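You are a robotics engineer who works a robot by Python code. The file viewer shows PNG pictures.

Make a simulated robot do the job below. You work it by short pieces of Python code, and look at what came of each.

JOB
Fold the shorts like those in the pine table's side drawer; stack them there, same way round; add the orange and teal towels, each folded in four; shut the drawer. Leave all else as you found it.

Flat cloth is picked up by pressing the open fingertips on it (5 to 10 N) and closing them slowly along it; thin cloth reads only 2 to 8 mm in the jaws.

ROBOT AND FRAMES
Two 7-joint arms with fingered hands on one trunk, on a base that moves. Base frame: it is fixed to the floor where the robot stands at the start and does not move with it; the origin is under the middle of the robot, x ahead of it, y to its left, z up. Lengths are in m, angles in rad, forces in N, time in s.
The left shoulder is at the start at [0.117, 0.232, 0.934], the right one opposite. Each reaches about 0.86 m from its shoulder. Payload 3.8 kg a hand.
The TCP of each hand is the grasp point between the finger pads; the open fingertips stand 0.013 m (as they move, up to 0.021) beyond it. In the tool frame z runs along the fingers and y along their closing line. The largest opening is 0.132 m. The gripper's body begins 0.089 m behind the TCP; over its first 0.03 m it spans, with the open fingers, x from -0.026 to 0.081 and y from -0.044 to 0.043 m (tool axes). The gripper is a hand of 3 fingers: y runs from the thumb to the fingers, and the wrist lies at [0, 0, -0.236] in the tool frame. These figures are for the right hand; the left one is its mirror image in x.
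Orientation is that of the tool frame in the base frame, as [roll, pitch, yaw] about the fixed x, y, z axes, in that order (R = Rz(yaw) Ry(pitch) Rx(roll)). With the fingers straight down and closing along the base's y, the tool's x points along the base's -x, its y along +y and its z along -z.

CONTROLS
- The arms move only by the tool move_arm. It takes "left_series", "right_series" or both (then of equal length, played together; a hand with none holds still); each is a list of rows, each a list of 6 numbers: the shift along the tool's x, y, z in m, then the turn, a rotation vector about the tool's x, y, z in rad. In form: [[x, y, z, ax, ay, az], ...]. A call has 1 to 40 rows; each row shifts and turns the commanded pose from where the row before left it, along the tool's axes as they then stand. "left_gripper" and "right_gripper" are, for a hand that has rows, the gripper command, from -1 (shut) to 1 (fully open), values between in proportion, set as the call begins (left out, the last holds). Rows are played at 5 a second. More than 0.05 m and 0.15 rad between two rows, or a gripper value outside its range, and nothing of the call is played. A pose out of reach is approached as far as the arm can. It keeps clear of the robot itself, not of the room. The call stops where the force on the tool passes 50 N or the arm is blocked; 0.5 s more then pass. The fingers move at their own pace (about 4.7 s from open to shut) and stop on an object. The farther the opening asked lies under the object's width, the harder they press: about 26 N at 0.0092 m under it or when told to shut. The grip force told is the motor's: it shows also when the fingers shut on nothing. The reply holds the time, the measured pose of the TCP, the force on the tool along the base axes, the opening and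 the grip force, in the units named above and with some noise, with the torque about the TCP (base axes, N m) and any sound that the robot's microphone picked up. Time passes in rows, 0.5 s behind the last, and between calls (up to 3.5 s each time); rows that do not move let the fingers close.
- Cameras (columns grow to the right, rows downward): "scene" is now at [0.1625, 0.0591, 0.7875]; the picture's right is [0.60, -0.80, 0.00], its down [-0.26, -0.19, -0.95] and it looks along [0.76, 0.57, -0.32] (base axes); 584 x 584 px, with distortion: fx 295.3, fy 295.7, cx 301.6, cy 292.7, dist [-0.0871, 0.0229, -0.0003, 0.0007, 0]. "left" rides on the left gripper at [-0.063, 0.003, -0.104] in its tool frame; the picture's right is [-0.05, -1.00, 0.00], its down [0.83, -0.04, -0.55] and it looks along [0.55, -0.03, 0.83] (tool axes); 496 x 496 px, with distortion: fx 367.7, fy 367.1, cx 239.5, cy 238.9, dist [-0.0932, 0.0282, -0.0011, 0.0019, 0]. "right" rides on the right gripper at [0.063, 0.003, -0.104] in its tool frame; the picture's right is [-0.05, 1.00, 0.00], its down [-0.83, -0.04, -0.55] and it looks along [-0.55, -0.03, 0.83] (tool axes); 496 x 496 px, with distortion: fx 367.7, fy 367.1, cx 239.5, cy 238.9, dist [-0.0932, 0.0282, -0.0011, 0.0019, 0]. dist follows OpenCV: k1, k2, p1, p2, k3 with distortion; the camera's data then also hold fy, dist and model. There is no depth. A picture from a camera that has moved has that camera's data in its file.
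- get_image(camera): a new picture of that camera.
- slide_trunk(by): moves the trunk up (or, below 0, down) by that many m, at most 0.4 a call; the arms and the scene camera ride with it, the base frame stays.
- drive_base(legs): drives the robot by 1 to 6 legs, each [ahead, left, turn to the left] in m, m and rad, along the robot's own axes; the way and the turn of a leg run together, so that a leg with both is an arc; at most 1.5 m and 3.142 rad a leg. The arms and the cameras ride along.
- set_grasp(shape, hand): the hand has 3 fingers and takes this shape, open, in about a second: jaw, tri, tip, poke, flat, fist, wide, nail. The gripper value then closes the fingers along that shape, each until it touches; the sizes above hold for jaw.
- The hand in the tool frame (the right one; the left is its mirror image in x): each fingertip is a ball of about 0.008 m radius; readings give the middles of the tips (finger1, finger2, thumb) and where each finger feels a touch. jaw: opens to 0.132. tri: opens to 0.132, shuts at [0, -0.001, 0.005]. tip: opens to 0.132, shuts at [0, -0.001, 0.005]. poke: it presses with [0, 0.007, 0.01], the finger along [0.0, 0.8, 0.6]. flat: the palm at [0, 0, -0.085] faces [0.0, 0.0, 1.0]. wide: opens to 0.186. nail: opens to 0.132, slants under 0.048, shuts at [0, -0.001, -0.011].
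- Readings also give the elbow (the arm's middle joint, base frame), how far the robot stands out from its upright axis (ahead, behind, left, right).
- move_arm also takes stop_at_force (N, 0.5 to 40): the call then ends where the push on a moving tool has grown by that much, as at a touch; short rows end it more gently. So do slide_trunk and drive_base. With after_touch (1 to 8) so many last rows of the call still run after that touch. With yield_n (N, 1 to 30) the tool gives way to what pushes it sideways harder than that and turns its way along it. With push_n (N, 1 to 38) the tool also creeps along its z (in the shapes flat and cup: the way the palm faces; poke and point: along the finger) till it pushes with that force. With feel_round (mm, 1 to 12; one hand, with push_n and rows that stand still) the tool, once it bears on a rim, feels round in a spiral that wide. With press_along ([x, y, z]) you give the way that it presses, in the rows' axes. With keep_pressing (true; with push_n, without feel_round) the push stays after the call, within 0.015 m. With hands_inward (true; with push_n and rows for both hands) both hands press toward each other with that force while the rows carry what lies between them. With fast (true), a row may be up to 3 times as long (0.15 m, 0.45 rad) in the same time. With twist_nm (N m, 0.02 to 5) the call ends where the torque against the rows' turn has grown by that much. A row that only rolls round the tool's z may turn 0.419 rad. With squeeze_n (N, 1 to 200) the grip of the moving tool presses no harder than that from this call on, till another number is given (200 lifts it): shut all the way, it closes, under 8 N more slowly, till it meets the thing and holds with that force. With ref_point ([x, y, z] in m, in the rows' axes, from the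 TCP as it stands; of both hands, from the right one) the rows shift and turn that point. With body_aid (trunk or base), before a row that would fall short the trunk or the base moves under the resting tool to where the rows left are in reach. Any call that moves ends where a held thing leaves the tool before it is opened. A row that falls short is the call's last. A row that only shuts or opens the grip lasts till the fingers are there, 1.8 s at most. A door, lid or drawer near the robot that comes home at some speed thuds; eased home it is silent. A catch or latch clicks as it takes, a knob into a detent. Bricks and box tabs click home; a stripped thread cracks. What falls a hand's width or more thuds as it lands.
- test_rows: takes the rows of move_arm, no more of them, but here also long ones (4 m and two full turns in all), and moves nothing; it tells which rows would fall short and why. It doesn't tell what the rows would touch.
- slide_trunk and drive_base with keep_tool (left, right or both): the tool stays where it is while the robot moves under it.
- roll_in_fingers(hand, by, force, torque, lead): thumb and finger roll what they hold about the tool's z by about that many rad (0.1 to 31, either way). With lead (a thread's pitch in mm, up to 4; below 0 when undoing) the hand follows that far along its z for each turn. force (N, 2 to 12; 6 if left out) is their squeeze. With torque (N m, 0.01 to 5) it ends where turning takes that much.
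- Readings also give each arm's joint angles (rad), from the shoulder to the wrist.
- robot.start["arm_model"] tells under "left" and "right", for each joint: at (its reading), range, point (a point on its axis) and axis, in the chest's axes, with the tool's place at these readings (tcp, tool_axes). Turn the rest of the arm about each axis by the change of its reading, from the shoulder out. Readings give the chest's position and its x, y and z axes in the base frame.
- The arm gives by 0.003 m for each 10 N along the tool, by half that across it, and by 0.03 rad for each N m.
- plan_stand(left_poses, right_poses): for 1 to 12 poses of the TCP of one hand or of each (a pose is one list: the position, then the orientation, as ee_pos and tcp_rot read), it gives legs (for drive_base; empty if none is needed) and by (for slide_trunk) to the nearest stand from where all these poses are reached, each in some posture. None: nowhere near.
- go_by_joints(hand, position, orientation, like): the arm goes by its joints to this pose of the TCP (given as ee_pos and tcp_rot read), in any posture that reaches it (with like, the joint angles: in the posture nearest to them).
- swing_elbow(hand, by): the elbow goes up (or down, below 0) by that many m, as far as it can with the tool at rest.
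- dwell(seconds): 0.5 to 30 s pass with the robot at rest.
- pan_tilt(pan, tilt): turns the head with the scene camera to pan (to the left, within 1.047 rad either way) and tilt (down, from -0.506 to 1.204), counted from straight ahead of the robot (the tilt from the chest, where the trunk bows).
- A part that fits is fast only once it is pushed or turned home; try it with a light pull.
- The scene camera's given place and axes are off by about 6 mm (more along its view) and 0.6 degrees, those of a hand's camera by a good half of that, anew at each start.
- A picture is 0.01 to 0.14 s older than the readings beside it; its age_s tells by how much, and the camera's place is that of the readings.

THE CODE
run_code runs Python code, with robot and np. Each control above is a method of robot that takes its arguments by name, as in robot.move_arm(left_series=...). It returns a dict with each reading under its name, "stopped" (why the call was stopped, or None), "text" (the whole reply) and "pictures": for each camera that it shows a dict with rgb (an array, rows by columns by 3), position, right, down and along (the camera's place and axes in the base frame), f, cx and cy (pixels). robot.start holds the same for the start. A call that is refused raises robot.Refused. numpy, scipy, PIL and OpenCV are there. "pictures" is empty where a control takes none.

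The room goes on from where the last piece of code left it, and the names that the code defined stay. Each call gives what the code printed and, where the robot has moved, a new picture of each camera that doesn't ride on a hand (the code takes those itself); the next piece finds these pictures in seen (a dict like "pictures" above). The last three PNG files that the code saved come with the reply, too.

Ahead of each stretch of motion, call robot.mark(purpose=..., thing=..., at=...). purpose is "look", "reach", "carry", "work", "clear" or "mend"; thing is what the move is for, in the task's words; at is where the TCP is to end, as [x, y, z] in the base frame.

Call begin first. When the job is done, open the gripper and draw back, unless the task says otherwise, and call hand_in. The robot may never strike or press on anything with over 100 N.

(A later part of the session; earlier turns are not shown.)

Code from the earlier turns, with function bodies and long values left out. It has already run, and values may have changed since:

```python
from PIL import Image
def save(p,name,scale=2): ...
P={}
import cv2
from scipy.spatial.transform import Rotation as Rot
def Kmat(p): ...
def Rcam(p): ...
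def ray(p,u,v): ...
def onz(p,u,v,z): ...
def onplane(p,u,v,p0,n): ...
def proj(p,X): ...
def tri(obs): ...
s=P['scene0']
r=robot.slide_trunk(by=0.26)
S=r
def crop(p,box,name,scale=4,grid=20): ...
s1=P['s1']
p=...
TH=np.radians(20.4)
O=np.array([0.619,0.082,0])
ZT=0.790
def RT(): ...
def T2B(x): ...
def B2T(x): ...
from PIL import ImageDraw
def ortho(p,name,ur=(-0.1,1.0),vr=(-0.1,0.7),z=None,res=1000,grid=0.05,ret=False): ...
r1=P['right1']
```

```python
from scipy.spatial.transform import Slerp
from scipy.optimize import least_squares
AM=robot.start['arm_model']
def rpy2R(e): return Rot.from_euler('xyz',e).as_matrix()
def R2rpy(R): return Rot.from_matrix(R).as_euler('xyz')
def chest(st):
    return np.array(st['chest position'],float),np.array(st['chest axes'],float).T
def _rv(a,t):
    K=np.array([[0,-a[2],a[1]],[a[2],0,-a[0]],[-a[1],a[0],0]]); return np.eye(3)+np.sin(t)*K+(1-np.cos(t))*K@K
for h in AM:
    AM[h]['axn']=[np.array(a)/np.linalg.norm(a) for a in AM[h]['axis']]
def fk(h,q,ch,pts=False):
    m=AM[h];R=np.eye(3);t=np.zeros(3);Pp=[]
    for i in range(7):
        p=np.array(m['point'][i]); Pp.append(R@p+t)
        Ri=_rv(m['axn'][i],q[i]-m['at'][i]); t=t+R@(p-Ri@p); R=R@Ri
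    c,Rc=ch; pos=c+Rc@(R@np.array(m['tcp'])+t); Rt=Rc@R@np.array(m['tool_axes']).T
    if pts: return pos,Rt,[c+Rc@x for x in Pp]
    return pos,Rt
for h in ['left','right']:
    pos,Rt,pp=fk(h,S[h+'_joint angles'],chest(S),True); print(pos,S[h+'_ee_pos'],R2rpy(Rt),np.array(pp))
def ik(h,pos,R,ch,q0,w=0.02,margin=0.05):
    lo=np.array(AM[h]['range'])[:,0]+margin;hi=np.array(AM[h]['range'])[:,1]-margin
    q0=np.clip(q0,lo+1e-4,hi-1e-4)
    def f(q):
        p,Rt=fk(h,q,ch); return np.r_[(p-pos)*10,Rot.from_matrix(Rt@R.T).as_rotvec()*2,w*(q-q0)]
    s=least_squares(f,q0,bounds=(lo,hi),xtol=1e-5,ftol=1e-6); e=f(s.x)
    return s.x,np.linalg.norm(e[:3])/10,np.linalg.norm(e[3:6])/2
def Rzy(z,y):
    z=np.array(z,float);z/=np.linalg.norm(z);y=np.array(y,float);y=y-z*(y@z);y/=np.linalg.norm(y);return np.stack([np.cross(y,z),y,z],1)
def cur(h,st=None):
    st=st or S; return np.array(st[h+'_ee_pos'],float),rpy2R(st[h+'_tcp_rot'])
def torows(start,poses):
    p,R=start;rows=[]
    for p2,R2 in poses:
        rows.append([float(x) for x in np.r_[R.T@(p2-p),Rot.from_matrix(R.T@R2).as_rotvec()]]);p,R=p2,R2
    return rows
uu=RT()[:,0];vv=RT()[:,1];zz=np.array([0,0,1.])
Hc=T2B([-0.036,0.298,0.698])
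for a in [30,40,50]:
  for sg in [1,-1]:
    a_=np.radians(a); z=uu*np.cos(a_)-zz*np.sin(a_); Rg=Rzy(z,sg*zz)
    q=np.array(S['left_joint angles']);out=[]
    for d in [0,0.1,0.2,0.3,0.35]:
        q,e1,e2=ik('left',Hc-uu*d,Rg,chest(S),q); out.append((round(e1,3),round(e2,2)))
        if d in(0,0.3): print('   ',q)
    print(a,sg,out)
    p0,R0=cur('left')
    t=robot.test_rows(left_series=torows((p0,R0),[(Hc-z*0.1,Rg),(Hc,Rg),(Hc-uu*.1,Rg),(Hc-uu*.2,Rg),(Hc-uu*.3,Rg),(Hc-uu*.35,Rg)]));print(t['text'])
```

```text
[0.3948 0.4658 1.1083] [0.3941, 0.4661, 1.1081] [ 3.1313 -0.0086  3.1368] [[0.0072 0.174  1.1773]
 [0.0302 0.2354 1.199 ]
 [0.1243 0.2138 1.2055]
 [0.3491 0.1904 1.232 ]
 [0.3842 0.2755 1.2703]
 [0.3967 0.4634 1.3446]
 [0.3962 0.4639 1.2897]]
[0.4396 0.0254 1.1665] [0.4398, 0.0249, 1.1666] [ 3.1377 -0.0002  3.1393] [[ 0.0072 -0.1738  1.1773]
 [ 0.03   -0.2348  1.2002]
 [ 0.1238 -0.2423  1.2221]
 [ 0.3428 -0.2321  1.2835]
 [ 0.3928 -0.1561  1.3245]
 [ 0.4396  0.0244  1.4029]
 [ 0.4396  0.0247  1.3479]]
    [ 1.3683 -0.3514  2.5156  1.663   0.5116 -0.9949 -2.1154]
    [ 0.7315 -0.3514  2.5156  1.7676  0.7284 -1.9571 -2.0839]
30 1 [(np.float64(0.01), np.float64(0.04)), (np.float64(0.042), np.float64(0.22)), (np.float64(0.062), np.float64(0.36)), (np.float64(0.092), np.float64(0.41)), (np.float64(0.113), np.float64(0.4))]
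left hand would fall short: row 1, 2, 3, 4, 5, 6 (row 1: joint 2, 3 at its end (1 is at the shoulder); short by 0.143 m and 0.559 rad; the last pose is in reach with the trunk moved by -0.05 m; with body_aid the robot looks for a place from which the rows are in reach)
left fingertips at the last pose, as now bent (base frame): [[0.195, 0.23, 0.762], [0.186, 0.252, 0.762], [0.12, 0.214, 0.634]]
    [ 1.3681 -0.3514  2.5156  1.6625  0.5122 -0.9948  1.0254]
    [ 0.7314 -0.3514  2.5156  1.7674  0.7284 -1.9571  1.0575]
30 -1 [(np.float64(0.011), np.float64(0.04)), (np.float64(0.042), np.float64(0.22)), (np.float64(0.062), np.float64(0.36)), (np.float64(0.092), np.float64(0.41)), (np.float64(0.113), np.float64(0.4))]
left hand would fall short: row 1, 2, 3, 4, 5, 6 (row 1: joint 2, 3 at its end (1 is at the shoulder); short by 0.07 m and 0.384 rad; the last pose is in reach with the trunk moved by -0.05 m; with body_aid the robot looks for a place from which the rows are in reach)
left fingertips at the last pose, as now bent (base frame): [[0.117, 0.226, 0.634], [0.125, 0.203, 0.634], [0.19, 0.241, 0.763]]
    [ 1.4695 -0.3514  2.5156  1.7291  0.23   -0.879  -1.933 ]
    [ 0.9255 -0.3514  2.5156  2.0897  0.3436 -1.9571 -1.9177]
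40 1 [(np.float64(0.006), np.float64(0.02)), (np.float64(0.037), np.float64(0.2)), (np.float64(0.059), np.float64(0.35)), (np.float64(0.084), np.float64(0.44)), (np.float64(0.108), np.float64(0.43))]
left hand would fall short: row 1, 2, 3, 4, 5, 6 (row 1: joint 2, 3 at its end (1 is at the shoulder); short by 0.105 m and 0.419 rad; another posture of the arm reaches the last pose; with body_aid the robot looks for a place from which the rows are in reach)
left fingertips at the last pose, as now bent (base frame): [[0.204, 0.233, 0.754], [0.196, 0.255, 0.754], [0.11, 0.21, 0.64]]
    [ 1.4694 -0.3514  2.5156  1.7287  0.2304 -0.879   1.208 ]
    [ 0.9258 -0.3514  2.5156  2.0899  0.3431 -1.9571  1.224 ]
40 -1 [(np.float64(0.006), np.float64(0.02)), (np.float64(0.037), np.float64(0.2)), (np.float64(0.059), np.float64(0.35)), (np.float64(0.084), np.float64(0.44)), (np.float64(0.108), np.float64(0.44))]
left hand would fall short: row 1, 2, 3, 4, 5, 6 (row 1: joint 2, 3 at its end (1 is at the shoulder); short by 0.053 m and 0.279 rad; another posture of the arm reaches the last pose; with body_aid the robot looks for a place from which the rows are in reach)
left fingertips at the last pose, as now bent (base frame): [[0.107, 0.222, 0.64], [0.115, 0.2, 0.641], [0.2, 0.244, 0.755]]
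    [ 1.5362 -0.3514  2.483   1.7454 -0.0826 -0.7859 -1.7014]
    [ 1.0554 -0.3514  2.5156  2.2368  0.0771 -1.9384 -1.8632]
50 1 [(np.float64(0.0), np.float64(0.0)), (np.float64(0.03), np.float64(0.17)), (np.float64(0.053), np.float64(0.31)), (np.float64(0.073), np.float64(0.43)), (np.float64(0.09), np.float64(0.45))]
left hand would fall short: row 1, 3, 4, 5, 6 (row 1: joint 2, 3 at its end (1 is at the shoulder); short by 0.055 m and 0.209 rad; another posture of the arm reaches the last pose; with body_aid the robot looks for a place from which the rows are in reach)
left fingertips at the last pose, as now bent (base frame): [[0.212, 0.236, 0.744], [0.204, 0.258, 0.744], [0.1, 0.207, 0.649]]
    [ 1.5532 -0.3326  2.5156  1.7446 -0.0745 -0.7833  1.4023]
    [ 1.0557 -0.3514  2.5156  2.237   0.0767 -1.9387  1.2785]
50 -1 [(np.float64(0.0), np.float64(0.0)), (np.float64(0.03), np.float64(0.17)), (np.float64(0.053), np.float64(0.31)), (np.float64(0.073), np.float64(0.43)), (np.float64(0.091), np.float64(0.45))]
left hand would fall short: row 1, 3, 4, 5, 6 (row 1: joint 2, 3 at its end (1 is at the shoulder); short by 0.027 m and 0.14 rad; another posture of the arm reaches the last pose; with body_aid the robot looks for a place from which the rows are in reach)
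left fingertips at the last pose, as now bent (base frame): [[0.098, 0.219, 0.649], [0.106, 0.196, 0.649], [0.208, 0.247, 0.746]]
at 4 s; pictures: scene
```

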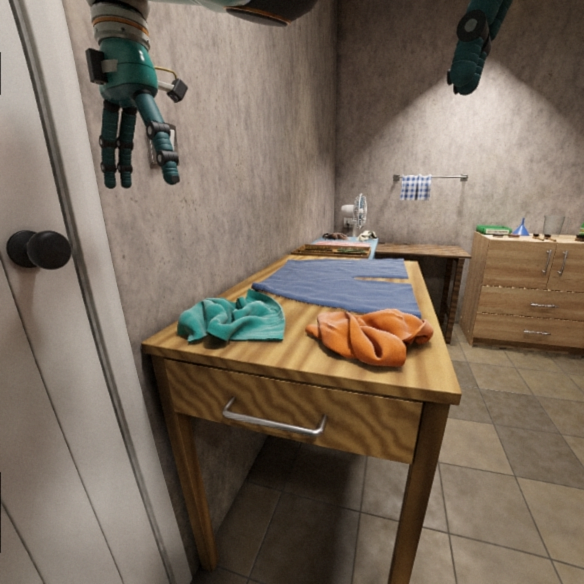

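```python
rng=np.random.default_rng(0)
def limmargin(h,q):
    r=np.array(AM[h]['range']); return np.minimum(q-r[:,0],r[:,1]-q)
def allik(h,pos,R,ch,n=20):
    r=np.array(AM[h]['range']);sol=[]
    for i in range(n):
        q0=np.array([rng.uniform(-0.5,2),rng.uniform(0,1.4),rng.uniform(-1.5,1),rng.uniform(0.5,2),rng.uniform(-2,2),rng.uniform(-1.5,1.5),rng.uniform(-2.5,2.5)])
        q,e1,e2=ik(h,pos,R,ch,q0,w=0.003)
        if e1<0.002 and e2<0.02: sol.append(q)
    return sol
for a in [35,45]:
  for sg in [1,-1]:
    a_=np.radians(a); z=uu*np.cos(a_)-zz*np.sin(a_); Rg=Rzy(z,sg*zz)
    print('a',a,'sg',sg)
    q=np.array([0.5,0.4,-0.3,1.0,0.3*sg,0.3,0])
    for d in [0,0.1,0.2,0.3,0.35]:
        q,e1,e2=ik('left',Hc-uu*d,Rg,chest(S),q)
        pp=fk('left',q,chest(S),True)[2]
        print('  ',d,round(e1,3),round(e2,2),q,'elb',B2T(pp[3]),'wr',pp[5])
```

```text
a 35 sg 1
   0 0.0 0.0 [ 0.0581 -0.0923  0.2242  1.7085 -0.2591 -0.6533  0.2292] elb [-0.5248  0.3415  0.8543] wr [0.2999 0.2814 0.8335]
   0.1 0.0 0.0 [-0.2447 -0.2052  0.1051  1.9363 -0.3036 -0.5881  0.2099] elb [-0.6236  0.3363  0.8727] wr [0.2062 0.2465 0.8336]
   0.2 0.0 0.0 [-0.5811 -0.2915 -0.0431  2.0682 -0.3546 -0.4205  0.2025] elb [-0.7142  0.3275  0.9205] wr [0.1125 0.2116 0.8336]
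   0.3 0.0 0.0 [-0.9305 -0.3482 -0.1838  2.0999 -0.3923 -0.1573  0.1943] elb [-0.7836  0.313   0.9907] wr [0.0188 0.1768 0.8336]
   0.35 0.0 0.01 [-1.0893 -0.3514 -0.2388  2.0815 -0.5566 -0.0089  0.354 ] elb [-0.8073  0.3085  1.0273] wr [-0.0283  0.1612  0.8342]
a 35 sg -1
   0 0.0 0.0 [ 0.4036  0.8958 -0.9622  1.727  -0.317  -1.0682 -1.4133] elb [-0.3398  0.5407  0.9691] wr [0.2999 0.2813 0.8335]
   0.1 0.0 0.0 [ 0.2303  0.8972 -1.0136  1.9613 -0.4904 -1.2529 -1.3679] elb [-0.3866  0.564   0.9577] wr [0.2062 0.2463 0.8335]
   0.2 0.0 0.0 [ 0.0651  0.8545 -1.1158  2.1005 -0.7104 -1.4039 -1.3386] elb [-0.4392  0.5754  0.9447] wr [0.1125 0.2115 0.8335]
   0.3 0.0 0.0 [-0.093   0.7812 -1.2595  2.1384 -0.9622 -1.5203 -1.306 ] elb [-0.4978  0.5776  0.9347] wr [0.0188 0.1766 0.8335]
   0.35 0.0 0.0 [-0.1688  0.7371 -1.3378  2.1177 -1.0878 -1.5683 -1.281 ] elb [-0.5283  0.5756  0.9321] wr [-0.0281  0.1592  0.8335]
a 45 sg 1
   0 0.0 0.0 [ 0.1081  0.0817  0.1038  1.7368 -0.1736 -0.9562  0.3642] elb [-0.4896  0.3835  0.855 ] wr [0.3247 0.2906 0.8651]
   0.1 0.0 0.0 [-0.1775 -0.0129  0.0013  1.9932 -0.2628 -0.9335  0.3739] elb [-0.5888  0.3864  0.8624] wr [0.231  0.2557 0.8651]
   0.2 0.0 0.0 [-0.4948 -0.0903 -0.1385  2.157  -0.3789 -0.8053  0.4006] elb [-0.6872  0.3844  0.9007] wr [0.1373 0.2209 0.8651]
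   0.3 0.0 0.0 [-0.8452 -0.1594 -0.2805  2.2202 -0.5231 -0.5592  0.4484] elb [-0.7733  0.3704  0.971 ] wr [0.0436 0.186  0.8651]
   0.35 0.0 0.0 [-1.0273 -0.2033 -0.3321  2.211  -0.5979 -0.3894  0.4733] elb [-0.8058  0.3541  1.015 ] wr [-0.0033  0.1686  0.8651]
a 45 sg -1
   0 0.0 0.0 [ 0.5799  1.0056 -1.1161  1.7606  0.0052 -1.0637 -1.4242] elb [-0.2984  0.5412  1.0108] wr [0.3247 0.2905 0.865 ]
   0.1 0.0 0.0 [ 0.422   1.018  -1.1564  2.0225 -0.1755 -1.2716 -1.3309] elb [-0.335   0.5646  0.9968] wr [0.2311 0.2556 0.8651]
   0.2 0.0 0.0 [ 0.2652  0.9705 -1.2489  2.1921 -0.3963 -1.4621 -1.2824] elb [-0.3785  0.5755  0.9739] wr [0.1373 0.2207 0.8651]
   0.3 0.0 0.0 [ 0.1057  0.8768 -1.3917  2.2595 -0.6592 -1.6186 -1.2625] elb [-0.4334  0.5767  0.9479] wr [0.0436 0.1859 0.8651]
   0.35 0.0 0.0 [ 0.0262  0.8197 -1.4745  2.2517 -0.7952 -1.6805 -1.2524] elb [-0.4645  0.5744  0.9369] wr [-0.0033  0.1684  0.8651]
at 4 s; pictures: none, as the robot has not moved
```

```python
l1=P['left1'];l0=P['left0']
print('toeL',onz(l1,335,132,0.02),onz(l1,363,132,0.02),'toeR',onz(l1,396,135,0.02),onz(l1,423,138,0.02))
print('knee L (start pose)',onplane(l0,408,200,[0,0.15,0],[0,1,0]),'now',onplane(l1,380,180,[0,0.15,0],[0,1,0]),onplane(l1,372,202,[0,0.17,0],[0,1,0]))
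crop(l1,(300,100,496,496),'c1.png',3)
# chest pose for a virtual stand
def vchest(u,v,head,st=None):
    st=st or S
    c,Rc=chest(st); x,y,h=st['robot x, y, heading']
    Rh=Rot.from_euler('z',h).as_matrix(); cl=Rh.T@(c-np.array([x,y,0])); Rl=Rh.T@Rc
    Rn=Rot.from_euler('z',TH+head).as_matrix(); return T2B([u,v,0])+Rn@cl,Rn@Rl
for (su,sv) in [(-0.15,-0.22),(-0.1,-0.24)]:
  ch=vchest(su,sv,np.pi/2)
  for a,yaw in [(45,0),(45,25),(50,35)]:
    for sg in [1,-1]:
        a_=np.radians(a); z=uu*np.cos(a_)-zz*np.sin(a_); y=sg*(uu*np.sin(a_)+zz*np.cos(a_)); z=z*np.cos(np.radians(yaw))+vv*np.sin(np.radians(yaw)); Rg=Rzy(z,y)
        print((su,sv),'a',a,yaw,'sg',sg)
        q=np.array([1.0,0.4,-0.5,1.0,0,0,0])
        for d in [0,0.1,0.2,0.3,0.38]:
            q,e1,e2=ik('left',T2B([-0.036,0.26,0.7])-uu*d,Rg,ch,q)
            if d in (0,0.2,0.38): print('  ',d,round(e1,3),round(e2,2),q)
```

```text
toeL [0.0935 0.1491 0.02  ] [0.0996 0.0563 0.02  ] toeR [ 0.0973 -0.0568  0.02  ] [ 0.0938 -0.1517  0.02  ]
knee L (start pose) [0.1595 0.15   0.3615] now [0.1315 0.15   0.4715] [0.0951 0.17   0.5084]
(-0.15, -0.22) a 45 0 sg 1
   0 0.0 0.0 [ 0.813   0.037  -0.5162  0.8941  1.1144 -1.0592 -1.2273]
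   0.2 0.0 0.0 [ 0.6238  0.3847 -0.3692  1.1359  1.2987 -1.2737 -1.4087]
   0.38 0.0 0.0 [ 0.6268  0.6033 -0.2219  0.8834  1.4747 -1.452  -1.766 ]
(-0.15, -0.22) a 45 0 sg -1
   0 0.0 0.0 [ 1.168   0.2826 -1.476   0.9086 -1.0177  0.5768 -1.259 ]
   0.2 0.0 0.0 [ 1.0005  0.7257 -1.3479  1.1533 -0.9288  0.7261 -1.5289]
   0.38 0.0 0.0 [ 0.8829  0.8941 -1.1984  0.8986 -0.7751  1.0644 -1.9125]
(-0.15, -0.22) a 45 25 sg 1
   0 0.0 0.0 [ 0.8317  0.3203 -1.1766  1.3188  0.5325 -0.4741 -0.1032]
   0.2 0.0 0.0 [ 0.8885  0.8531 -1.4247  1.5509  0.7938 -0.1421 -0.1408]
   0.38 0.0 0.0 [ 0.4104  0.9311 -0.6633  1.3722  1.9164 -0.6172 -1.6805]
(-0.15, -0.22) a 45 25 sg -1
   0 0.0 0.0 [ 0.725   0.2609 -1.0033  1.3144 -2.5595  0.5463 -0.3452]
   0.2 0.0 0.0 [ 0.7347  0.8144 -1.186   1.5482 -2.0477  0.2724 -0.591 ]
   0.38 0.0 0.0 [ 0.4016  0.9217 -0.6433  1.3724 -1.2458  0.6286 -1.673 ]
(-0.15, -0.22) a 50 35 sg 1
   0 0.0 0.0 [ 0.6445  0.1919 -0.9886  1.37    0.1026 -0.6512 -0.0652]
   0.2 0.0 0.0 [ 0.5663  0.7365 -1.0186  1.6532  0.3696 -0.432  -0.1107]
   0.38 0.0 0.0 [ 0.3419  0.9676 -0.7109  1.539   1.571  -0.3363 -1.374 ]
(-0.15, -0.22) a 50 35 sg -1
   0 0.004 0.07 [ 0.4328 -0.018  -0.5684  1.3353 -2.8123  0.6743 -0.7885]
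   0.2 0.0 0.0 [ 0.2698  0.4045 -0.4763  1.6382 -2.4862  0.6865 -0.9174]
   0.38 0.0 0.0 [ 0.1876  0.71   -0.301   1.5285 -1.802   0.6497 -1.456 ]
(-0.1, -0.24) a 45 0 sg 1
   0 0.0 0.0 [ 0.8108  0.0985 -0.4324  0.8772  1.1465 -1.129  -1.3227]
   0.2 0.0 0.0 [ 0.6709  0.4141 -0.2821  0.9898  1.3273 -1.3432 -1.5463]
   0.38 0.0 0.0 [ 0.8238  0.6031 -0.1839  0.4426  1.4448 -1.5125 -2.0313]
(-0.1, -0.24) a 45 0 sg -1
   0 0.0 0.0 [ 1.1323  0.3626 -1.4043  0.892  -0.9927  0.6646 -1.3679]
   0.2 0.0 0.0 [ 0.9758  0.7376 -1.2678  1.006  -0.8834  0.8694 -1.6643]
   0.38 0.0 0.0 [ 0.9453  0.7598 -1.1573  0.4559 -0.7619  1.3097 -2.1009]
(-0.1, -0.24) a 45 25 sg 1
   0 0.0 0.0 [ 0.9043  0.4594 -1.2824  1.3405  0.6455 -0.3652 -0.0789]
   0.2 0.0 0.0 [ 0.6812  0.851  -1.0645  1.4588  1.5794 -0.3318 -1.132 ]
   0.38 0.0 0.0 [ 0.457   0.9206 -0.6131  1.1717  2.0524 -0.7553 -1.8678]
(-0.1, -0.24) a 45 25 sg -1
   0 0.0 0.0 [ 0.7495  0.3866 -1.0244  1.335  -2.3884  0.4896 -0.4388]
   0.2 0.0 0.0 [ 0.6063  0.8061 -0.9293  1.4556 -1.6415  0.4195 -1.1425]
   0.38 0.0 0.0 [ 0.4311  0.8858 -0.5332  1.1709 -1.1717  0.7951 -1.8404]
(-0.1, -0.24) a 50 35 sg 1
   0 0.0 0.0 [ 0.6733  0.3308 -1.0096  1.413   0.2116 -0.5932 -0.0741]
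   0.2 0.0 0.0 [ 0.6481  0.8574 -1.1134  1.591   0.4853 -0.2854 -0.1076]
   0.38 0.0 0.0 [ 0.8295  1.1687 -1.5128  1.3879  0.5169  0.2503  0.0953]
(-0.1, -0.24) a 50 35 sg -1
   0 0.001 0.01 [ 0.4287  0.071  -0.5562  1.3956 -2.8123  0.6944 -0.7498]
   0.2 0.0 0.0 [ 0.318   0.5385 -0.489   1.5754 -2.2802  0.62   -0.9997]
   0.38 0.0 0.0 [ 0.2394  0.7268 -0.2295  1.3655 -1.6217  0.7274 -1.6669]
at 4 s; pictures: c1.png
```

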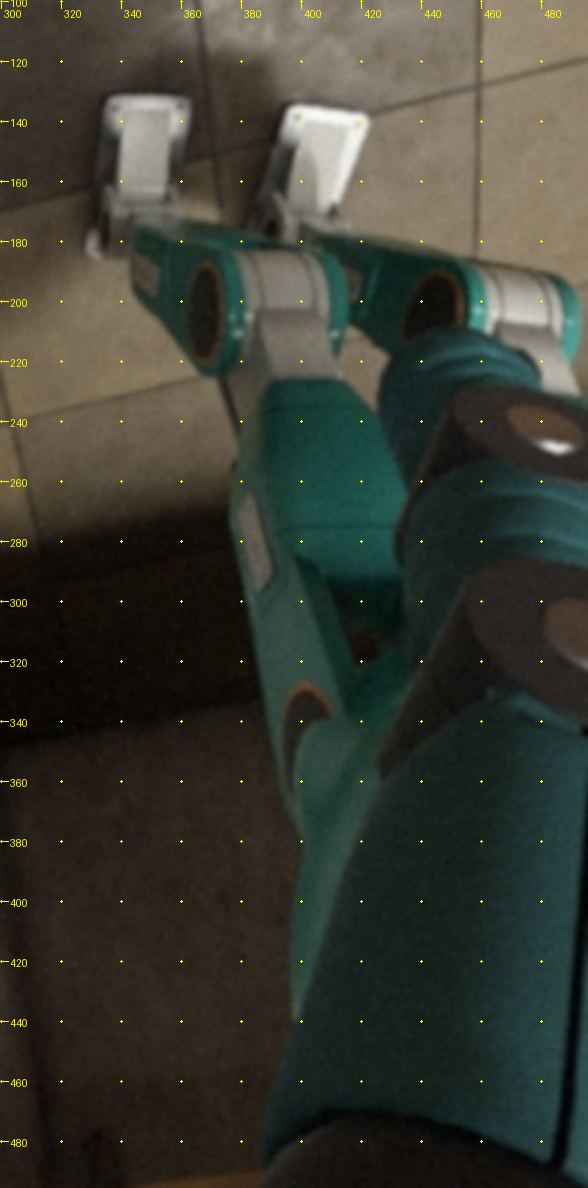

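```python
def upd(r):
    global S
    S={**S,**{k:v for k,v in r.items() if k not in('pictures',)}}
    return r
def brief(r=None):
    r=r or S
    print('t',r.get('time_s'),'stopped:',r.get('stopped'))
    for h in ['left','right']:
        if h+'_ee_pos' in r:
            print(' ',h,'T',B2T(r[h+'_ee_pos']),'F',np.array(r[h+'_wrist_force'])@RT(),'w',r[h+'_grip_width'],'gf',r[h+'_grip_force'],'q',r[h+'_joint angles'])
    x,y,hd=r['robot x, y, heading']; print('  base T',B2T([x,y,0])[:2],'head',round(np.degrees(hd-TH),1),'chest z',r['chest position'][2])
    known=set(robot.start.keys())
    for k in r:
        if k not in known: print('  ',k,r[k])
def legto(x,y,hd,frm=None):
    x0,y0,h0=frm if frm is not None else S['robot x, y, heading']
    th=(hd-h0+np.pi)%(2*np.pi)-np.pi
    d=Rot.from_euler('z',-h0).as_matrix()[:2,:2]@np.array([x-x0,y-y0])
    if abs(th)>1e-4:
        V=np.array([[np.sin(th),-(1-np.cos(th))],[1-np.cos(th),np.sin(th)]])/th; d=np.linalg.solve(V,d)
    return [float(d[0]),float(d[1]),float(th)]
robot.mark(purpose="reach",thing="side drawer's handle",at=[float(x) for x in T2B([-0.036,0.27,0.70])])
lg=legto(0.14,-0.25,0.4);print(lg)
r=upd(robot.drive_base(legs=[lg]));print(r['text']);brief()
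```

```text
[0.09064026156417952, -0.27290715563408646, 0.3999999999999999]
time_s: 7.1
left_ee_pos: [0.3179, 0.3425, 1.1097]
left_tcp_rot: [3.131, -0.005, -2.728]
left_wrist_force: [-0.1, 0.0, -0.1]
left_moment: [0.0, -0.02, 0.0]
left_grip_width: 0.1318
left_grip_force: 0.1
left_shape: jaw
left_fingertips: [[-0.0123, 0.0745, 0.0056], [0.0121, 0.0743, 0.0053], [0.0009, -0.0748, 0.0043]]
left_joint angles: [1.843, 0.152, 1.494, 1.695, -1.703, -1.937, 0.056]
left_elbow: [0.388, 0.0728, 1.2329]
right_ee_pos: [0.5388, -0.0428, 1.1689]
right_tcp_rot: [3.138, 0.005, -2.728]
right_wrist_force: [-0.3, -0.3, 0.0]
right_moment: [0.05, -0.05, 0.0]
right_grip_width: 0.1318
right_grip_force: 0.2
right_shape: jaw
right_fingertips: [[0.0125, 0.0738, 0.005], [-0.0117, 0.0738, 0.0051], [0.0003, -0.075, 0.0031]]
right_joint angles: [1.913, 0.483, -0.946, 1.323, 1.721, -1.967, -0.251]
right_elbow: [0.5531, -0.3169, 1.285]
trunk travel left (down, up): [-0.477, 0.004]
robot x, y, heading: [0.1475, -0.2425, 0.416]
stands out: [0.48, 0.28, 0.55, 0.31]
chest position: [0.1353, -0.2487, 1.1804]
chest axes: [[0.9051, 0.4003, -0.1433], [-0.4044, 0.9146, 0.0004], [0.1312, 0.0576, 0.9897]]
head pan, tilt: [0.641, 0.328]
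t 7.1 stopped: None
  left T [-0.1914  0.3491  1.1097] F [-0.0937  0.0349 -0.1   ] w 0.1318 gf 0.1 q [1.843, 0.152, 1.494, 1.695, -1.703, -1.937, 0.056]
  right T [-0.1187 -0.089   1.1689] F [-0.3858 -0.1766  0.    ] w 0.1318 gf 0.2 q [1.913, 0.483, -0.946, 1.323, 1.721, -1.967, -0.251]
  base T [-0.555  -0.1398] head 3.4 chest z 1.1804
at 7 s; pictures: scene
```

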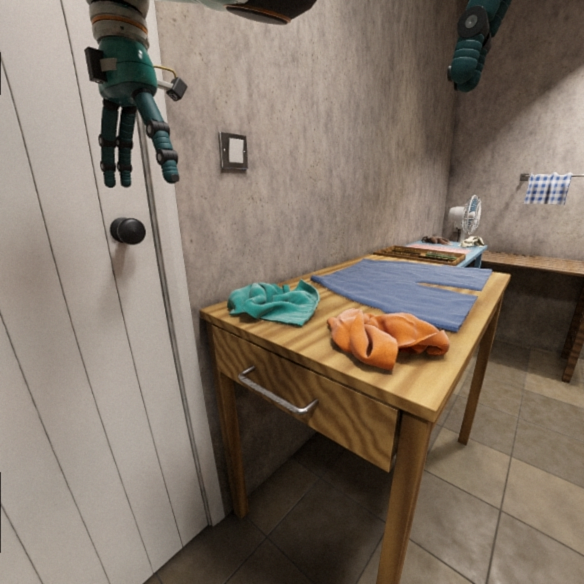

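```python
P['s2']=robot.get_image(camera='scene')['pictures']['scene']
P['r2']=robot.get_image(camera='right')['pictures']['right']
def standleg(u,v,headdeg=90):
    b=T2B([u,v,0]); return legto(b[0],b[1],TH+np.radians(headdeg))
lg=standleg(-0.15,-0.21);print(lg)
r=upd(robot.drive_base(legs=[lg]));brief()
r=upd(robot.pan_tilt(pan=0.0,tilt=0.7))
def pic(c,key=None):
    p=robot.get_image(camera=c)['pictures'][c]
    if key: P[key]=p
    return p
save(pic('scene','s3'),'s3.png');save(pic('right','r3'),'r3.png');save(pic('left','l3'),'l3.png')
```

```text
[0.24966390636403132, -0.3779263627609403, 1.5108434942017404]
t 15.7 stopped: stopped in leg 1: the robot was blocked (the scanner: something stands in the base's way); the commanded pose is now the measured one
  left T [-0.6137  0.1977  1.11  ] F [ 0.   0.  -0.2] w 0.1318 gf 0.0 q [1.843, 0.152, 1.494, 1.695, -1.705, -1.937, 0.056]
  right T [-0.1699  0.2169  1.1692] F [ 0.024  -0.2223 -0.2   ] w 0.1318 gf 0.0 q [1.913, 0.483, -0.946, 1.325, 1.721, -1.967, -0.251]
  base T [-0.1688 -0.2178] head 86.4 chest z 1.1802
   stops so far 1
   stopped in leg 1 the robot was blocked (the scanner: something stands in the base's way); the commanded pose is now the measured one
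at 17 s; pictures: scene, s3.png, r3.png, l3.png
```

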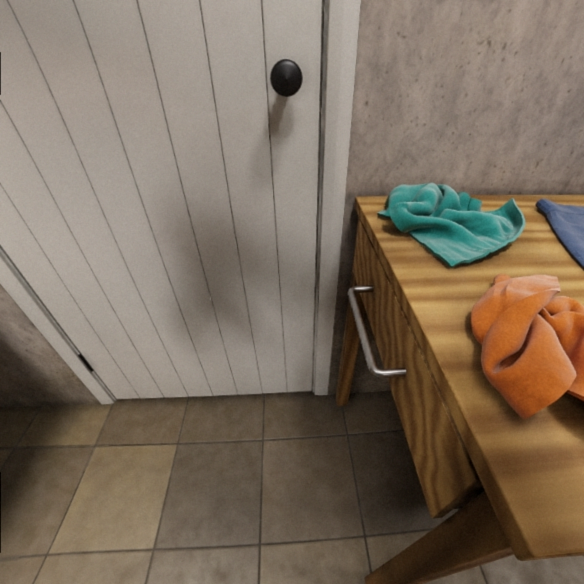

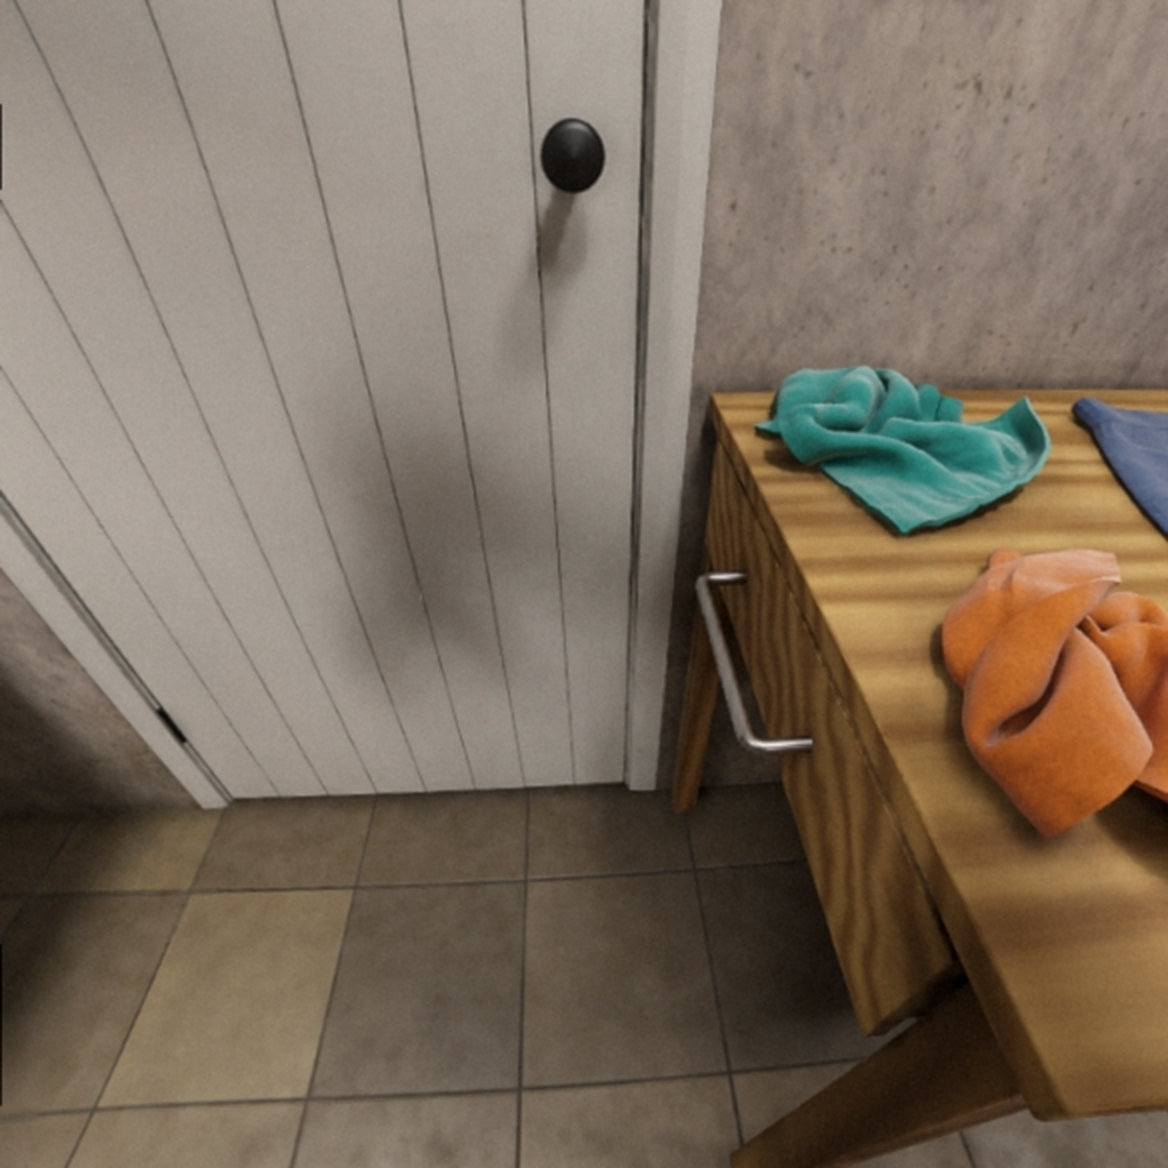

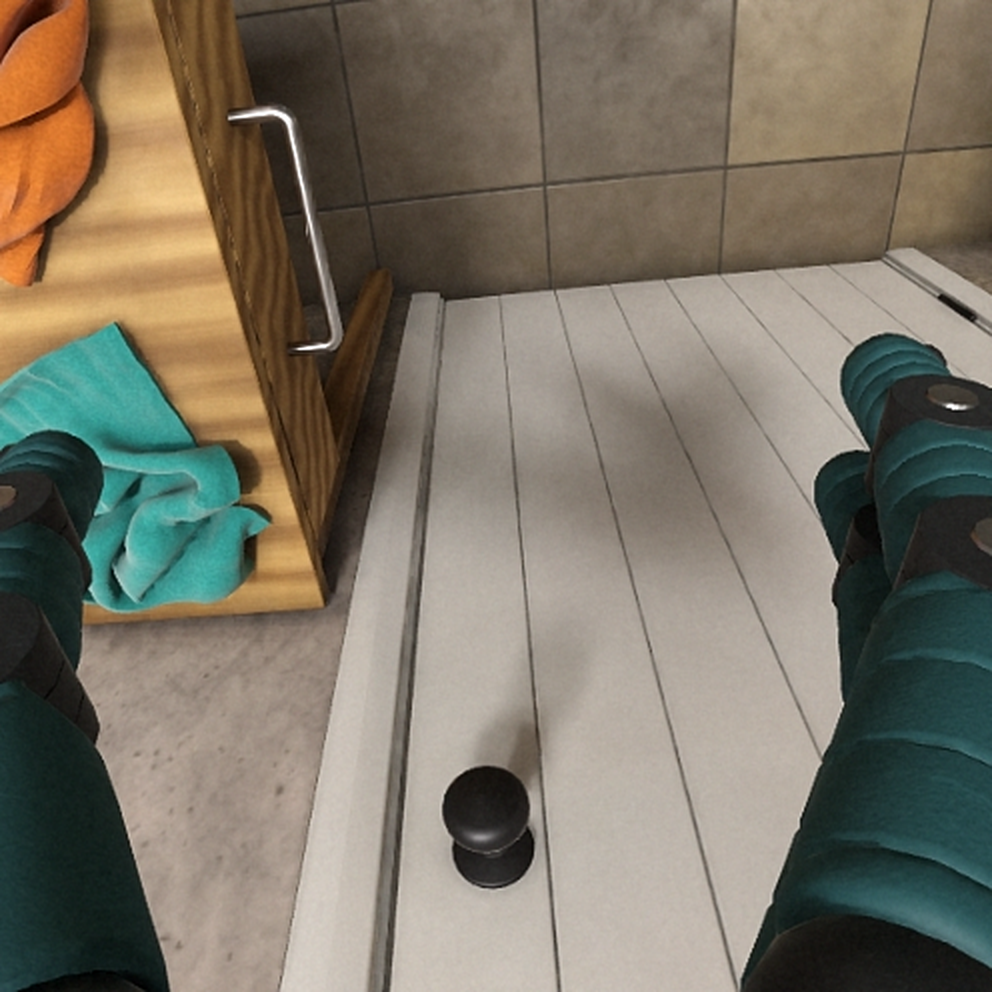

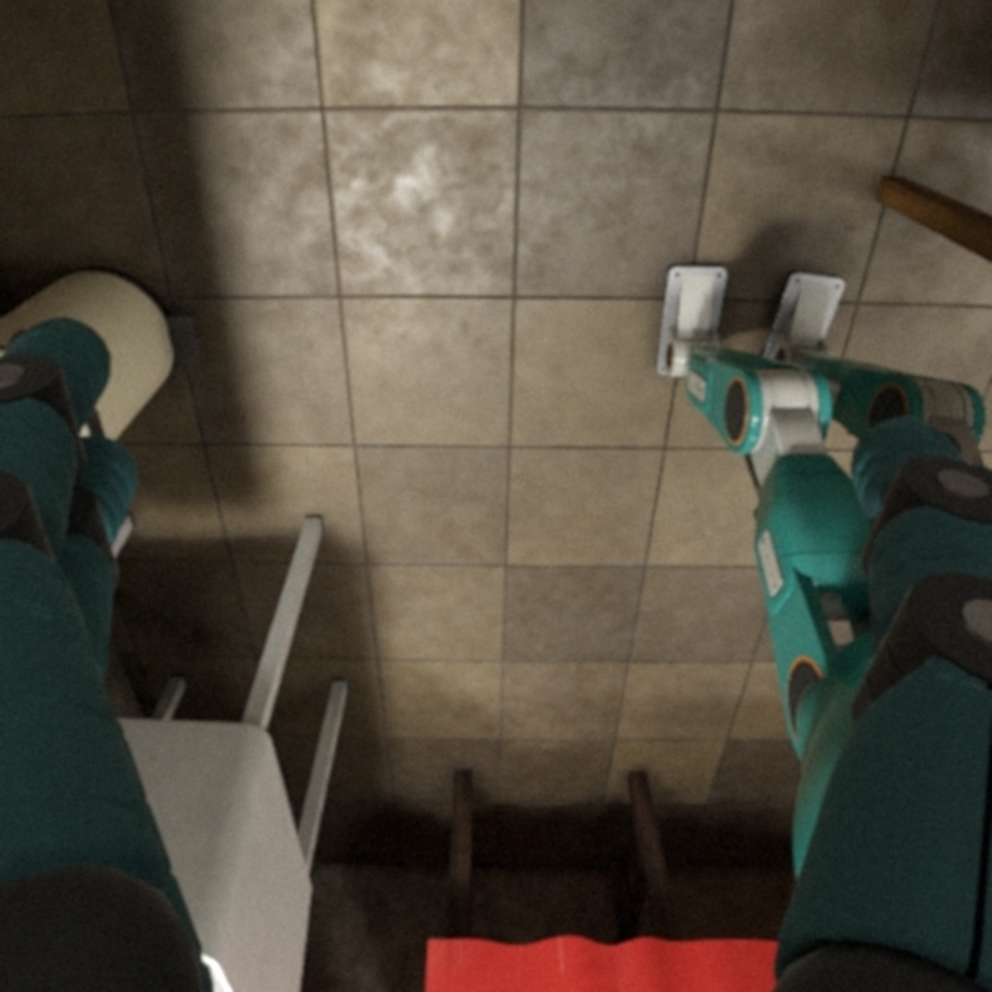

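```python
s3=P['s3'];r3=P['r3'];s2=P['s2']
def tt(obs):
    X,e=tri(obs);return B2T(X),e
print('near elbow',tt([(s3,374,371),(r3,144.5,57.5)]),tt([(s3,374,371),(r3,144.5,57.5),(s1,317,432),(s2,299,413)]))
print('far elbow',tt([(s3,350.5,290.5),(r3,167.5,172)]),tt([(s3,350.5,290.5),(r3,167.5,172),(s1,225,412.5),(s2,241,378)]))
print('near post',tt([(s3,405,372),(r3,114,59)]))
print('far post',tt([(s3,372,288.5),(r3,144,174.5)]))
print('corner L',tt([(s3,356,196.5),(r3,162,303)]),tt([(s3,356,196.5),(r3,162,303),(s1,141,343.5),(s2,200,310)]))
print('teal corner',tt([(s3,452,266),(r3,58,160.5),(s1,282,338),(s2,303,325)]))
ortho(s3,'o1.png',ur=(-0.1,0.6)); ortho(r3,'o2.png',ur=(-0.1,0.6)); ortho(s2,'o3.png',ur=(-0.1,1.1))
```

```text
near elbow (array([-0.0388,  0.2106,  0.6973]), [0.0052, 0.0052]) (array([-0.0401,  0.2112,  0.7   ]), [0.005, 0.006, 0.0035, 0.0045])
far elbow (array([-0.0358,  0.3916,  0.6944]), [0.0079, 0.0079]) (array([-0.0357,  0.3894,  0.6943]), [0.0082, 0.0079, 0.003, 0.0035])
near post (array([0.0061, 0.2071, 0.695 ]), [0.0058, 0.0058])
far post (array([0.0039, 0.3895, 0.699 ]), [0.0078, 0.0078])
corner L (array([0.0058, 0.5986, 0.7917]), [0.0079, 0.0079]) (array([0.0072, 0.6043, 0.7853]), [0.0077, 0.009, 0.0025, 0.0024])
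teal corner (array([0.0893, 0.315 , 0.7985]), [0.0046, 0.0057, 0.0022, 0.0007])
at 17 s; pictures: o1.png, o2.png, o3.png
```

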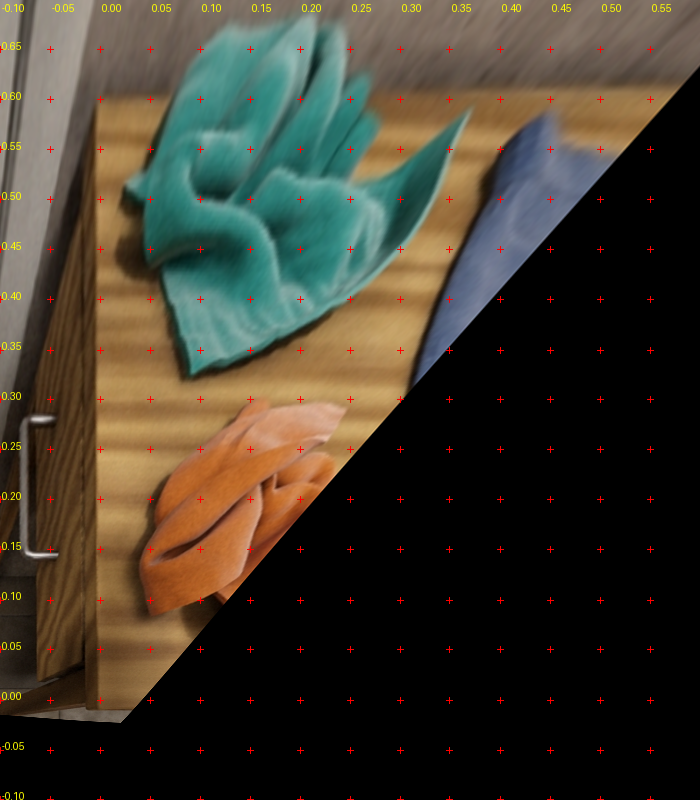

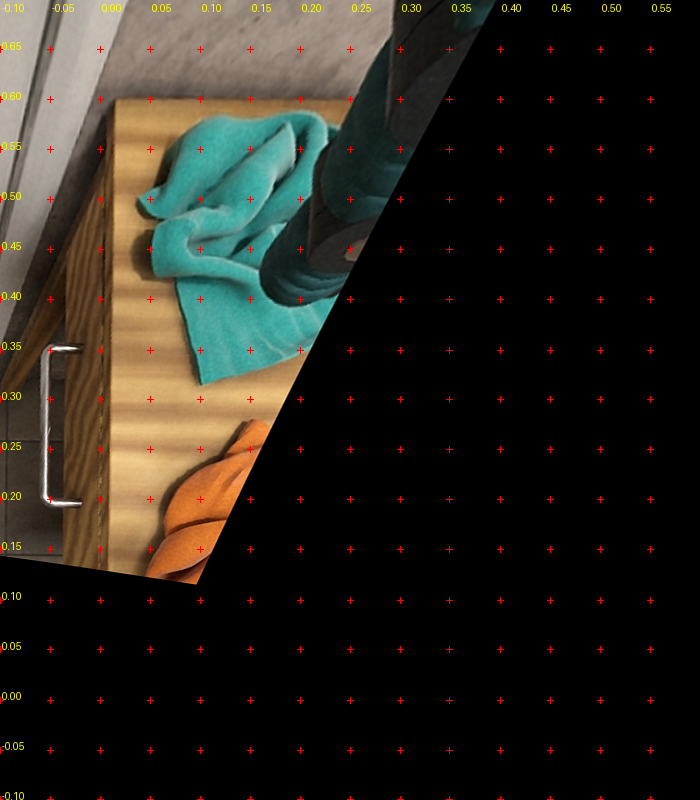

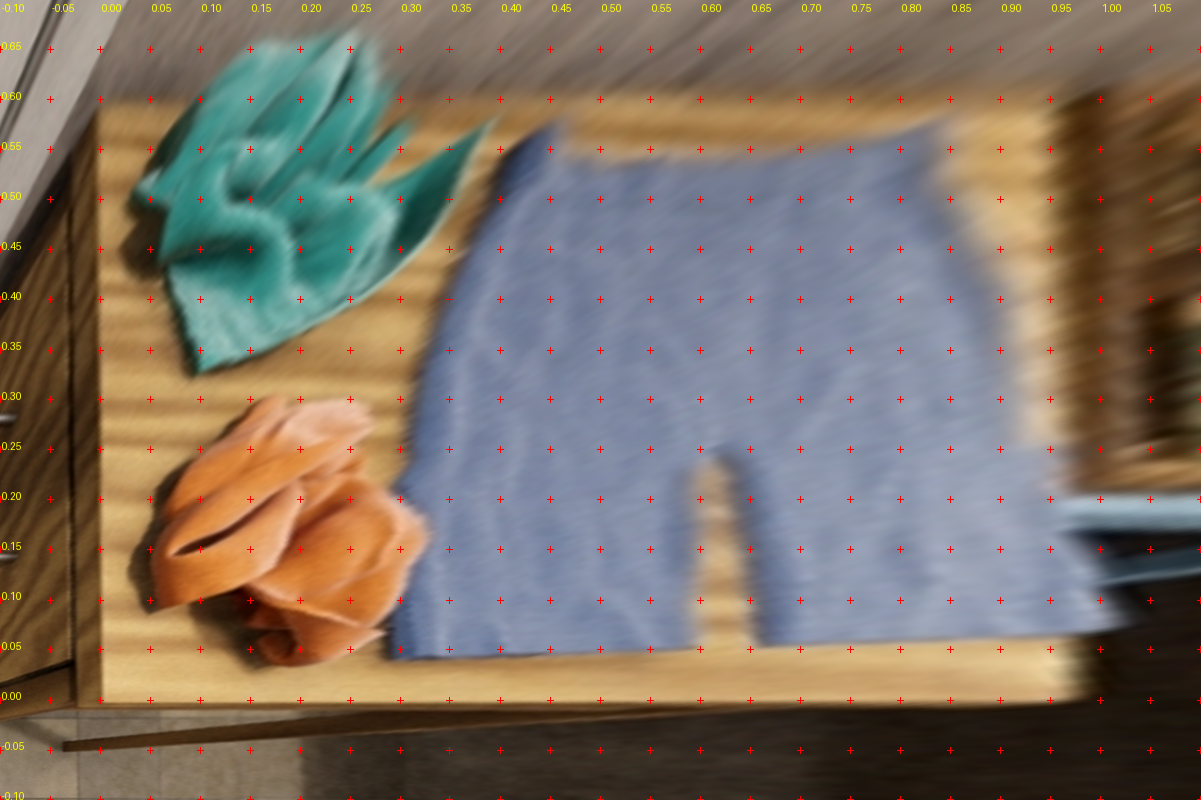

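```python
a_=np.radians(42);yw=np.radians(12)
z=uu*np.cos(a_)-zz*np.sin(a_); y=(uu*np.sin(a_)+zz*np.cos(a_)); z=z*np.cos(yw)+vv*np.sin(yw); Rg=Rzy(z,y)
Hg=T2B([-0.038,0.275,0.697])
ch=chest(S)
qpre,e1,e2=ik('left',Hg-z*0.14,Rg,ch,np.array([0.85,0.4,-0.8,1.3,0.9,-0.8,-0.7]));print(qpre,e1,e2)
q=qpre
for d in [0,0.1,0.2,0.3,0.4]:
    q,e1,e2=ik('left',Hg-uu*d,Rg,ch,q);print(d,q,round(e1,4))
def jpath(h,q1,q0=None,n=10):
    q0=np.array(S[h+'_joint angles']) if q0 is None else q0
    for t in np.linspace(0,1,n+1):
        p,R,pp=fk(h,q0+(q1-q0)*t,chest(S),True); print(round(t,1),'tcp',B2T(p),'z',R[:,2]@RT(),'elb',B2T(pp[3]))
jpath('left',qpre)
```

```text
[ 0.656   0.5704 -0.7357  1.6565  1.1423 -0.8558 -0.7034] 8.74102236272782e-06 2.566603927491492e-05
0 [ 0.7822  0.2037 -0.8118  1.0615  1.1835 -0.6657 -0.975 ] 0.0
0.1 [ 0.6645  0.4174 -0.7437  1.2453  1.3101 -0.7341 -1.0927] 0.0
0.2 [ 0.5632  0.5798 -0.6302  1.3     1.4871 -0.8187 -1.2949] 0.0
0.3 [ 0.4892  0.6949 -0.4975  1.2392  1.6627 -0.9411 -1.5296] 0.0
0.4 [ 0.4734  0.7717 -0.383   1.0508  1.8055 -1.103  -1.7763] 0.0
0.0 tcp [-0.6135  0.1973  1.1097] z [-0.0097 -0.005  -0.9999] elb [-0.3412  0.1364  1.2334]
0.1 tcp [-0.6767  0.2422  1.1527] z [-0.3027  0.2158 -0.9283] elb [-0.3625  0.1418  1.2043]
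0.2 tcp [-0.7096  0.2909  1.2161] z [-0.5331  0.4136 -0.738 ] elb [-0.3831  0.1432  1.1743]
0.3 tcp [-0.6992  0.3459  1.2804] z [-0.6329  0.5994 -0.49  ] elb [-0.403   0.1406  1.1434]
0.4 tcp [-0.643   0.4054  1.3218] z [-0.5749  0.7735 -0.2668] elb [-0.4223  0.1338  1.1121]
0.5 tcp [-0.5502  0.4602  1.3198] z [-0.379   0.9145 -0.1418] elb [-0.4411  0.1227  1.0807]
0.6 tcp [-0.4385  0.4957  1.2653] z [-0.1006  0.9836 -0.1498] elb [-0.4598  0.1071  1.0496]
0.7 tcp [-0.3284  0.4966  1.164 ] z [ 0.192   0.9429 -0.2721] elb [-0.4783  0.0868  1.0196]
0.8 tcp [-0.237   0.4533  1.0347] z [ 0.4421  0.7784 -0.4458] elb [-0.4969  0.0616  0.9915]
0.9 tcp [-0.1736  0.3663  0.9023] z [ 0.6202  0.514  -0.5925] elb [-0.5156  0.0316  0.9663]
1.0 tcp [-0.1398  0.2459  0.7886] z [ 0.7269  0.2079 -0.6545] elb [-0.5342 -0.0028  0.945 ]
at 17 s; pictures: none, as the robot has not moved
```

```python
def rotang(R1,R2): return np.linalg.norm(Rot.from_matrix(R1.T@R2).as_rotvec())
def TR(z,y): return Rzy(RT()@np.array(z,float),RT()@np.array(y,float))
p0,R0=cur('left')
Rm=TR([0.2,0.7,-0.6],[-0.5,0.5,0.6])
for mid in [[-0.42,0.25,0.85],[-0.40,0.30,0.95],[-0.38,0.2,0.8]]:
    t=robot.test_rows(left_series=torows((p0,R0),[(T2B(mid),Rm),(Hg-z*0.14,Rg),(Hg,Rg),(Hg-uu*.2,Rg),(Hg-uu*.35,Rg)]));print(t['text'][:400]); print([k for k in t])
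t=robot.test_rows(left_series=torows((p0,R0),[(Hg-z*0.14,Rg),(Hg,Rg),(Hg-uu*.2,Rg),(Hg-uu*.35,Rg)]));print(t['text'][:400])
Rm=TR([0.35,0.45,-0.8],[0,1,0.3])
qm,e1,e2=ik('left',T2B([-0.36,0.17,0.83]),Rm,ch,np.array([0.3,0.5,-0.3,1.9,0.5,-1.1,-0.4]));print(qm,e1,e2)
jpath('left',qm)
```

```text
left hand would fall short: row 2, 3, 4 (row 2: joint 2, 3 at its end (1 is at the shoulder); short by 0.209 m and 1.257 rad; another posture of the arm reaches the last pose; with body_aid the robot looks for a place from which the rows are in reach)
left fingertips at the last pose, as now bent (base frame): [[0.215, 0.214, 0.747], [0.203, 0.234, 0.751], [0.115, 0.189, 0.639]]
['stopped', 'text', 'left hand would fall short', 'left fingertips at the last pose, as now bent (base frame)', 'pictures']
left hand would fall short: row 2, 3, 4 (row 2: joint 2, 3 at its end (1 is at the shoulder); short by 0.201 m and 1.1 rad; another posture of the arm reaches the last pose; with body_aid the robot looks for a place from which the rows are in reach)
left fingertips at the last pose, as now bent (base frame): [[0.215, 0.214, 0.747], [0.203, 0.235, 0.751], [0.115, 0.189, 0.639]]
['stopped', 'text', 'left hand would fall short', 'left fingertips at the last pose, as now bent (base frame)', 'pictures']
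left hand would fall short: row 1, 2, 3, 4 (row 1: joint 2, 3 at its end (1 is at the shoulder); short by 0.082 m and 0.279 rad; another posture of the arm reaches the last pose; with body_aid the robot looks for a place from which the rows are in reach)
left fingertips at the last pose, as now bent (base frame): [[0.215, 0.214, 0.747], [0.203, 0.235, 0.751], [0.115, 0.189, 0.639]]
['stopped', 'text', 'left hand would fall short', 'left fingertips at the last pose, as now bent (base frame)', 'pictures']
left hand would fall short: row 1, 2, 3 (row 1: joint 2, 3 at its end (1 is at the shoulder); short by 0.237 m and 1.239 rad; another posture of the arm reaches the last pose; with body_aid the robot looks for a place from which the rows are in reach)
left fingertips at the last pose, as now bent (base frame): [[0.215, 0.214, 0.747], [0.203, 0.235, 0.751], [0.115, 0.189, 0.639]]
[ 0.0716  0.2878  0.0455  2.3083  0.5805 -1.6256  0.3399] 1.7032538286716272e-05 0.00010427816322280702
0.0 tcp [-0.6135  0.1973  1.1097] z [-0.0097 -0.005  -0.9999] elb [-0.3412  0.1364  1.2334]
0.1 tcp [-0.6586  0.2087  1.096 ] z [-0.1735  0.0987 -0.9798] elb [-0.3609  0.1413  1.1805]
0.2 tcp [-0.6958  0.2214  1.0929] z [-0.3435  0.1934 -0.919 ] elb [-0.381   0.1368  1.1275]
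0.3 tcp [-0.7184  0.2386  1.0958] z [-0.4847  0.291  -0.8248] elb [-0.4011  0.1229  1.0759]
0.4 tcp [-0.7211  0.2612  1.0968] z [-0.568   0.4007 -0.7188] elb [-0.4206  0.0999  1.0272]
0.5 tcp [-0.7015  0.2869  1.0872] z [-0.5745  0.5213 -0.631 ] elb [-0.4392  0.0682  0.9827]
0.6 tcp [-0.6597  0.3087  1.0601] z [-0.4985  0.636  -0.5891] elb [-0.4565  0.0287  0.9437]
0.7 tcp [-0.599   0.3167  1.0133] z [-0.347   0.7151 -0.6068] elb [-0.4721 -0.0178  0.9116]
0.8 tcp [-0.5245  0.3001  0.9511] z [-0.1376  0.7247 -0.6751] elb [-0.4854 -0.0702  0.8875]
0.9 tcp [-0.4426  0.2516  0.8848] z [ 0.1059  0.6401 -0.7609] elb [-0.4963 -0.127   0.8723]
1.0 tcp [-0.36  0.17  0.83] z [ 0.3564  0.4581 -0.8143] elb [-0.5044 -0.1865  0.8669]
at 17 s; pictures: scene
```

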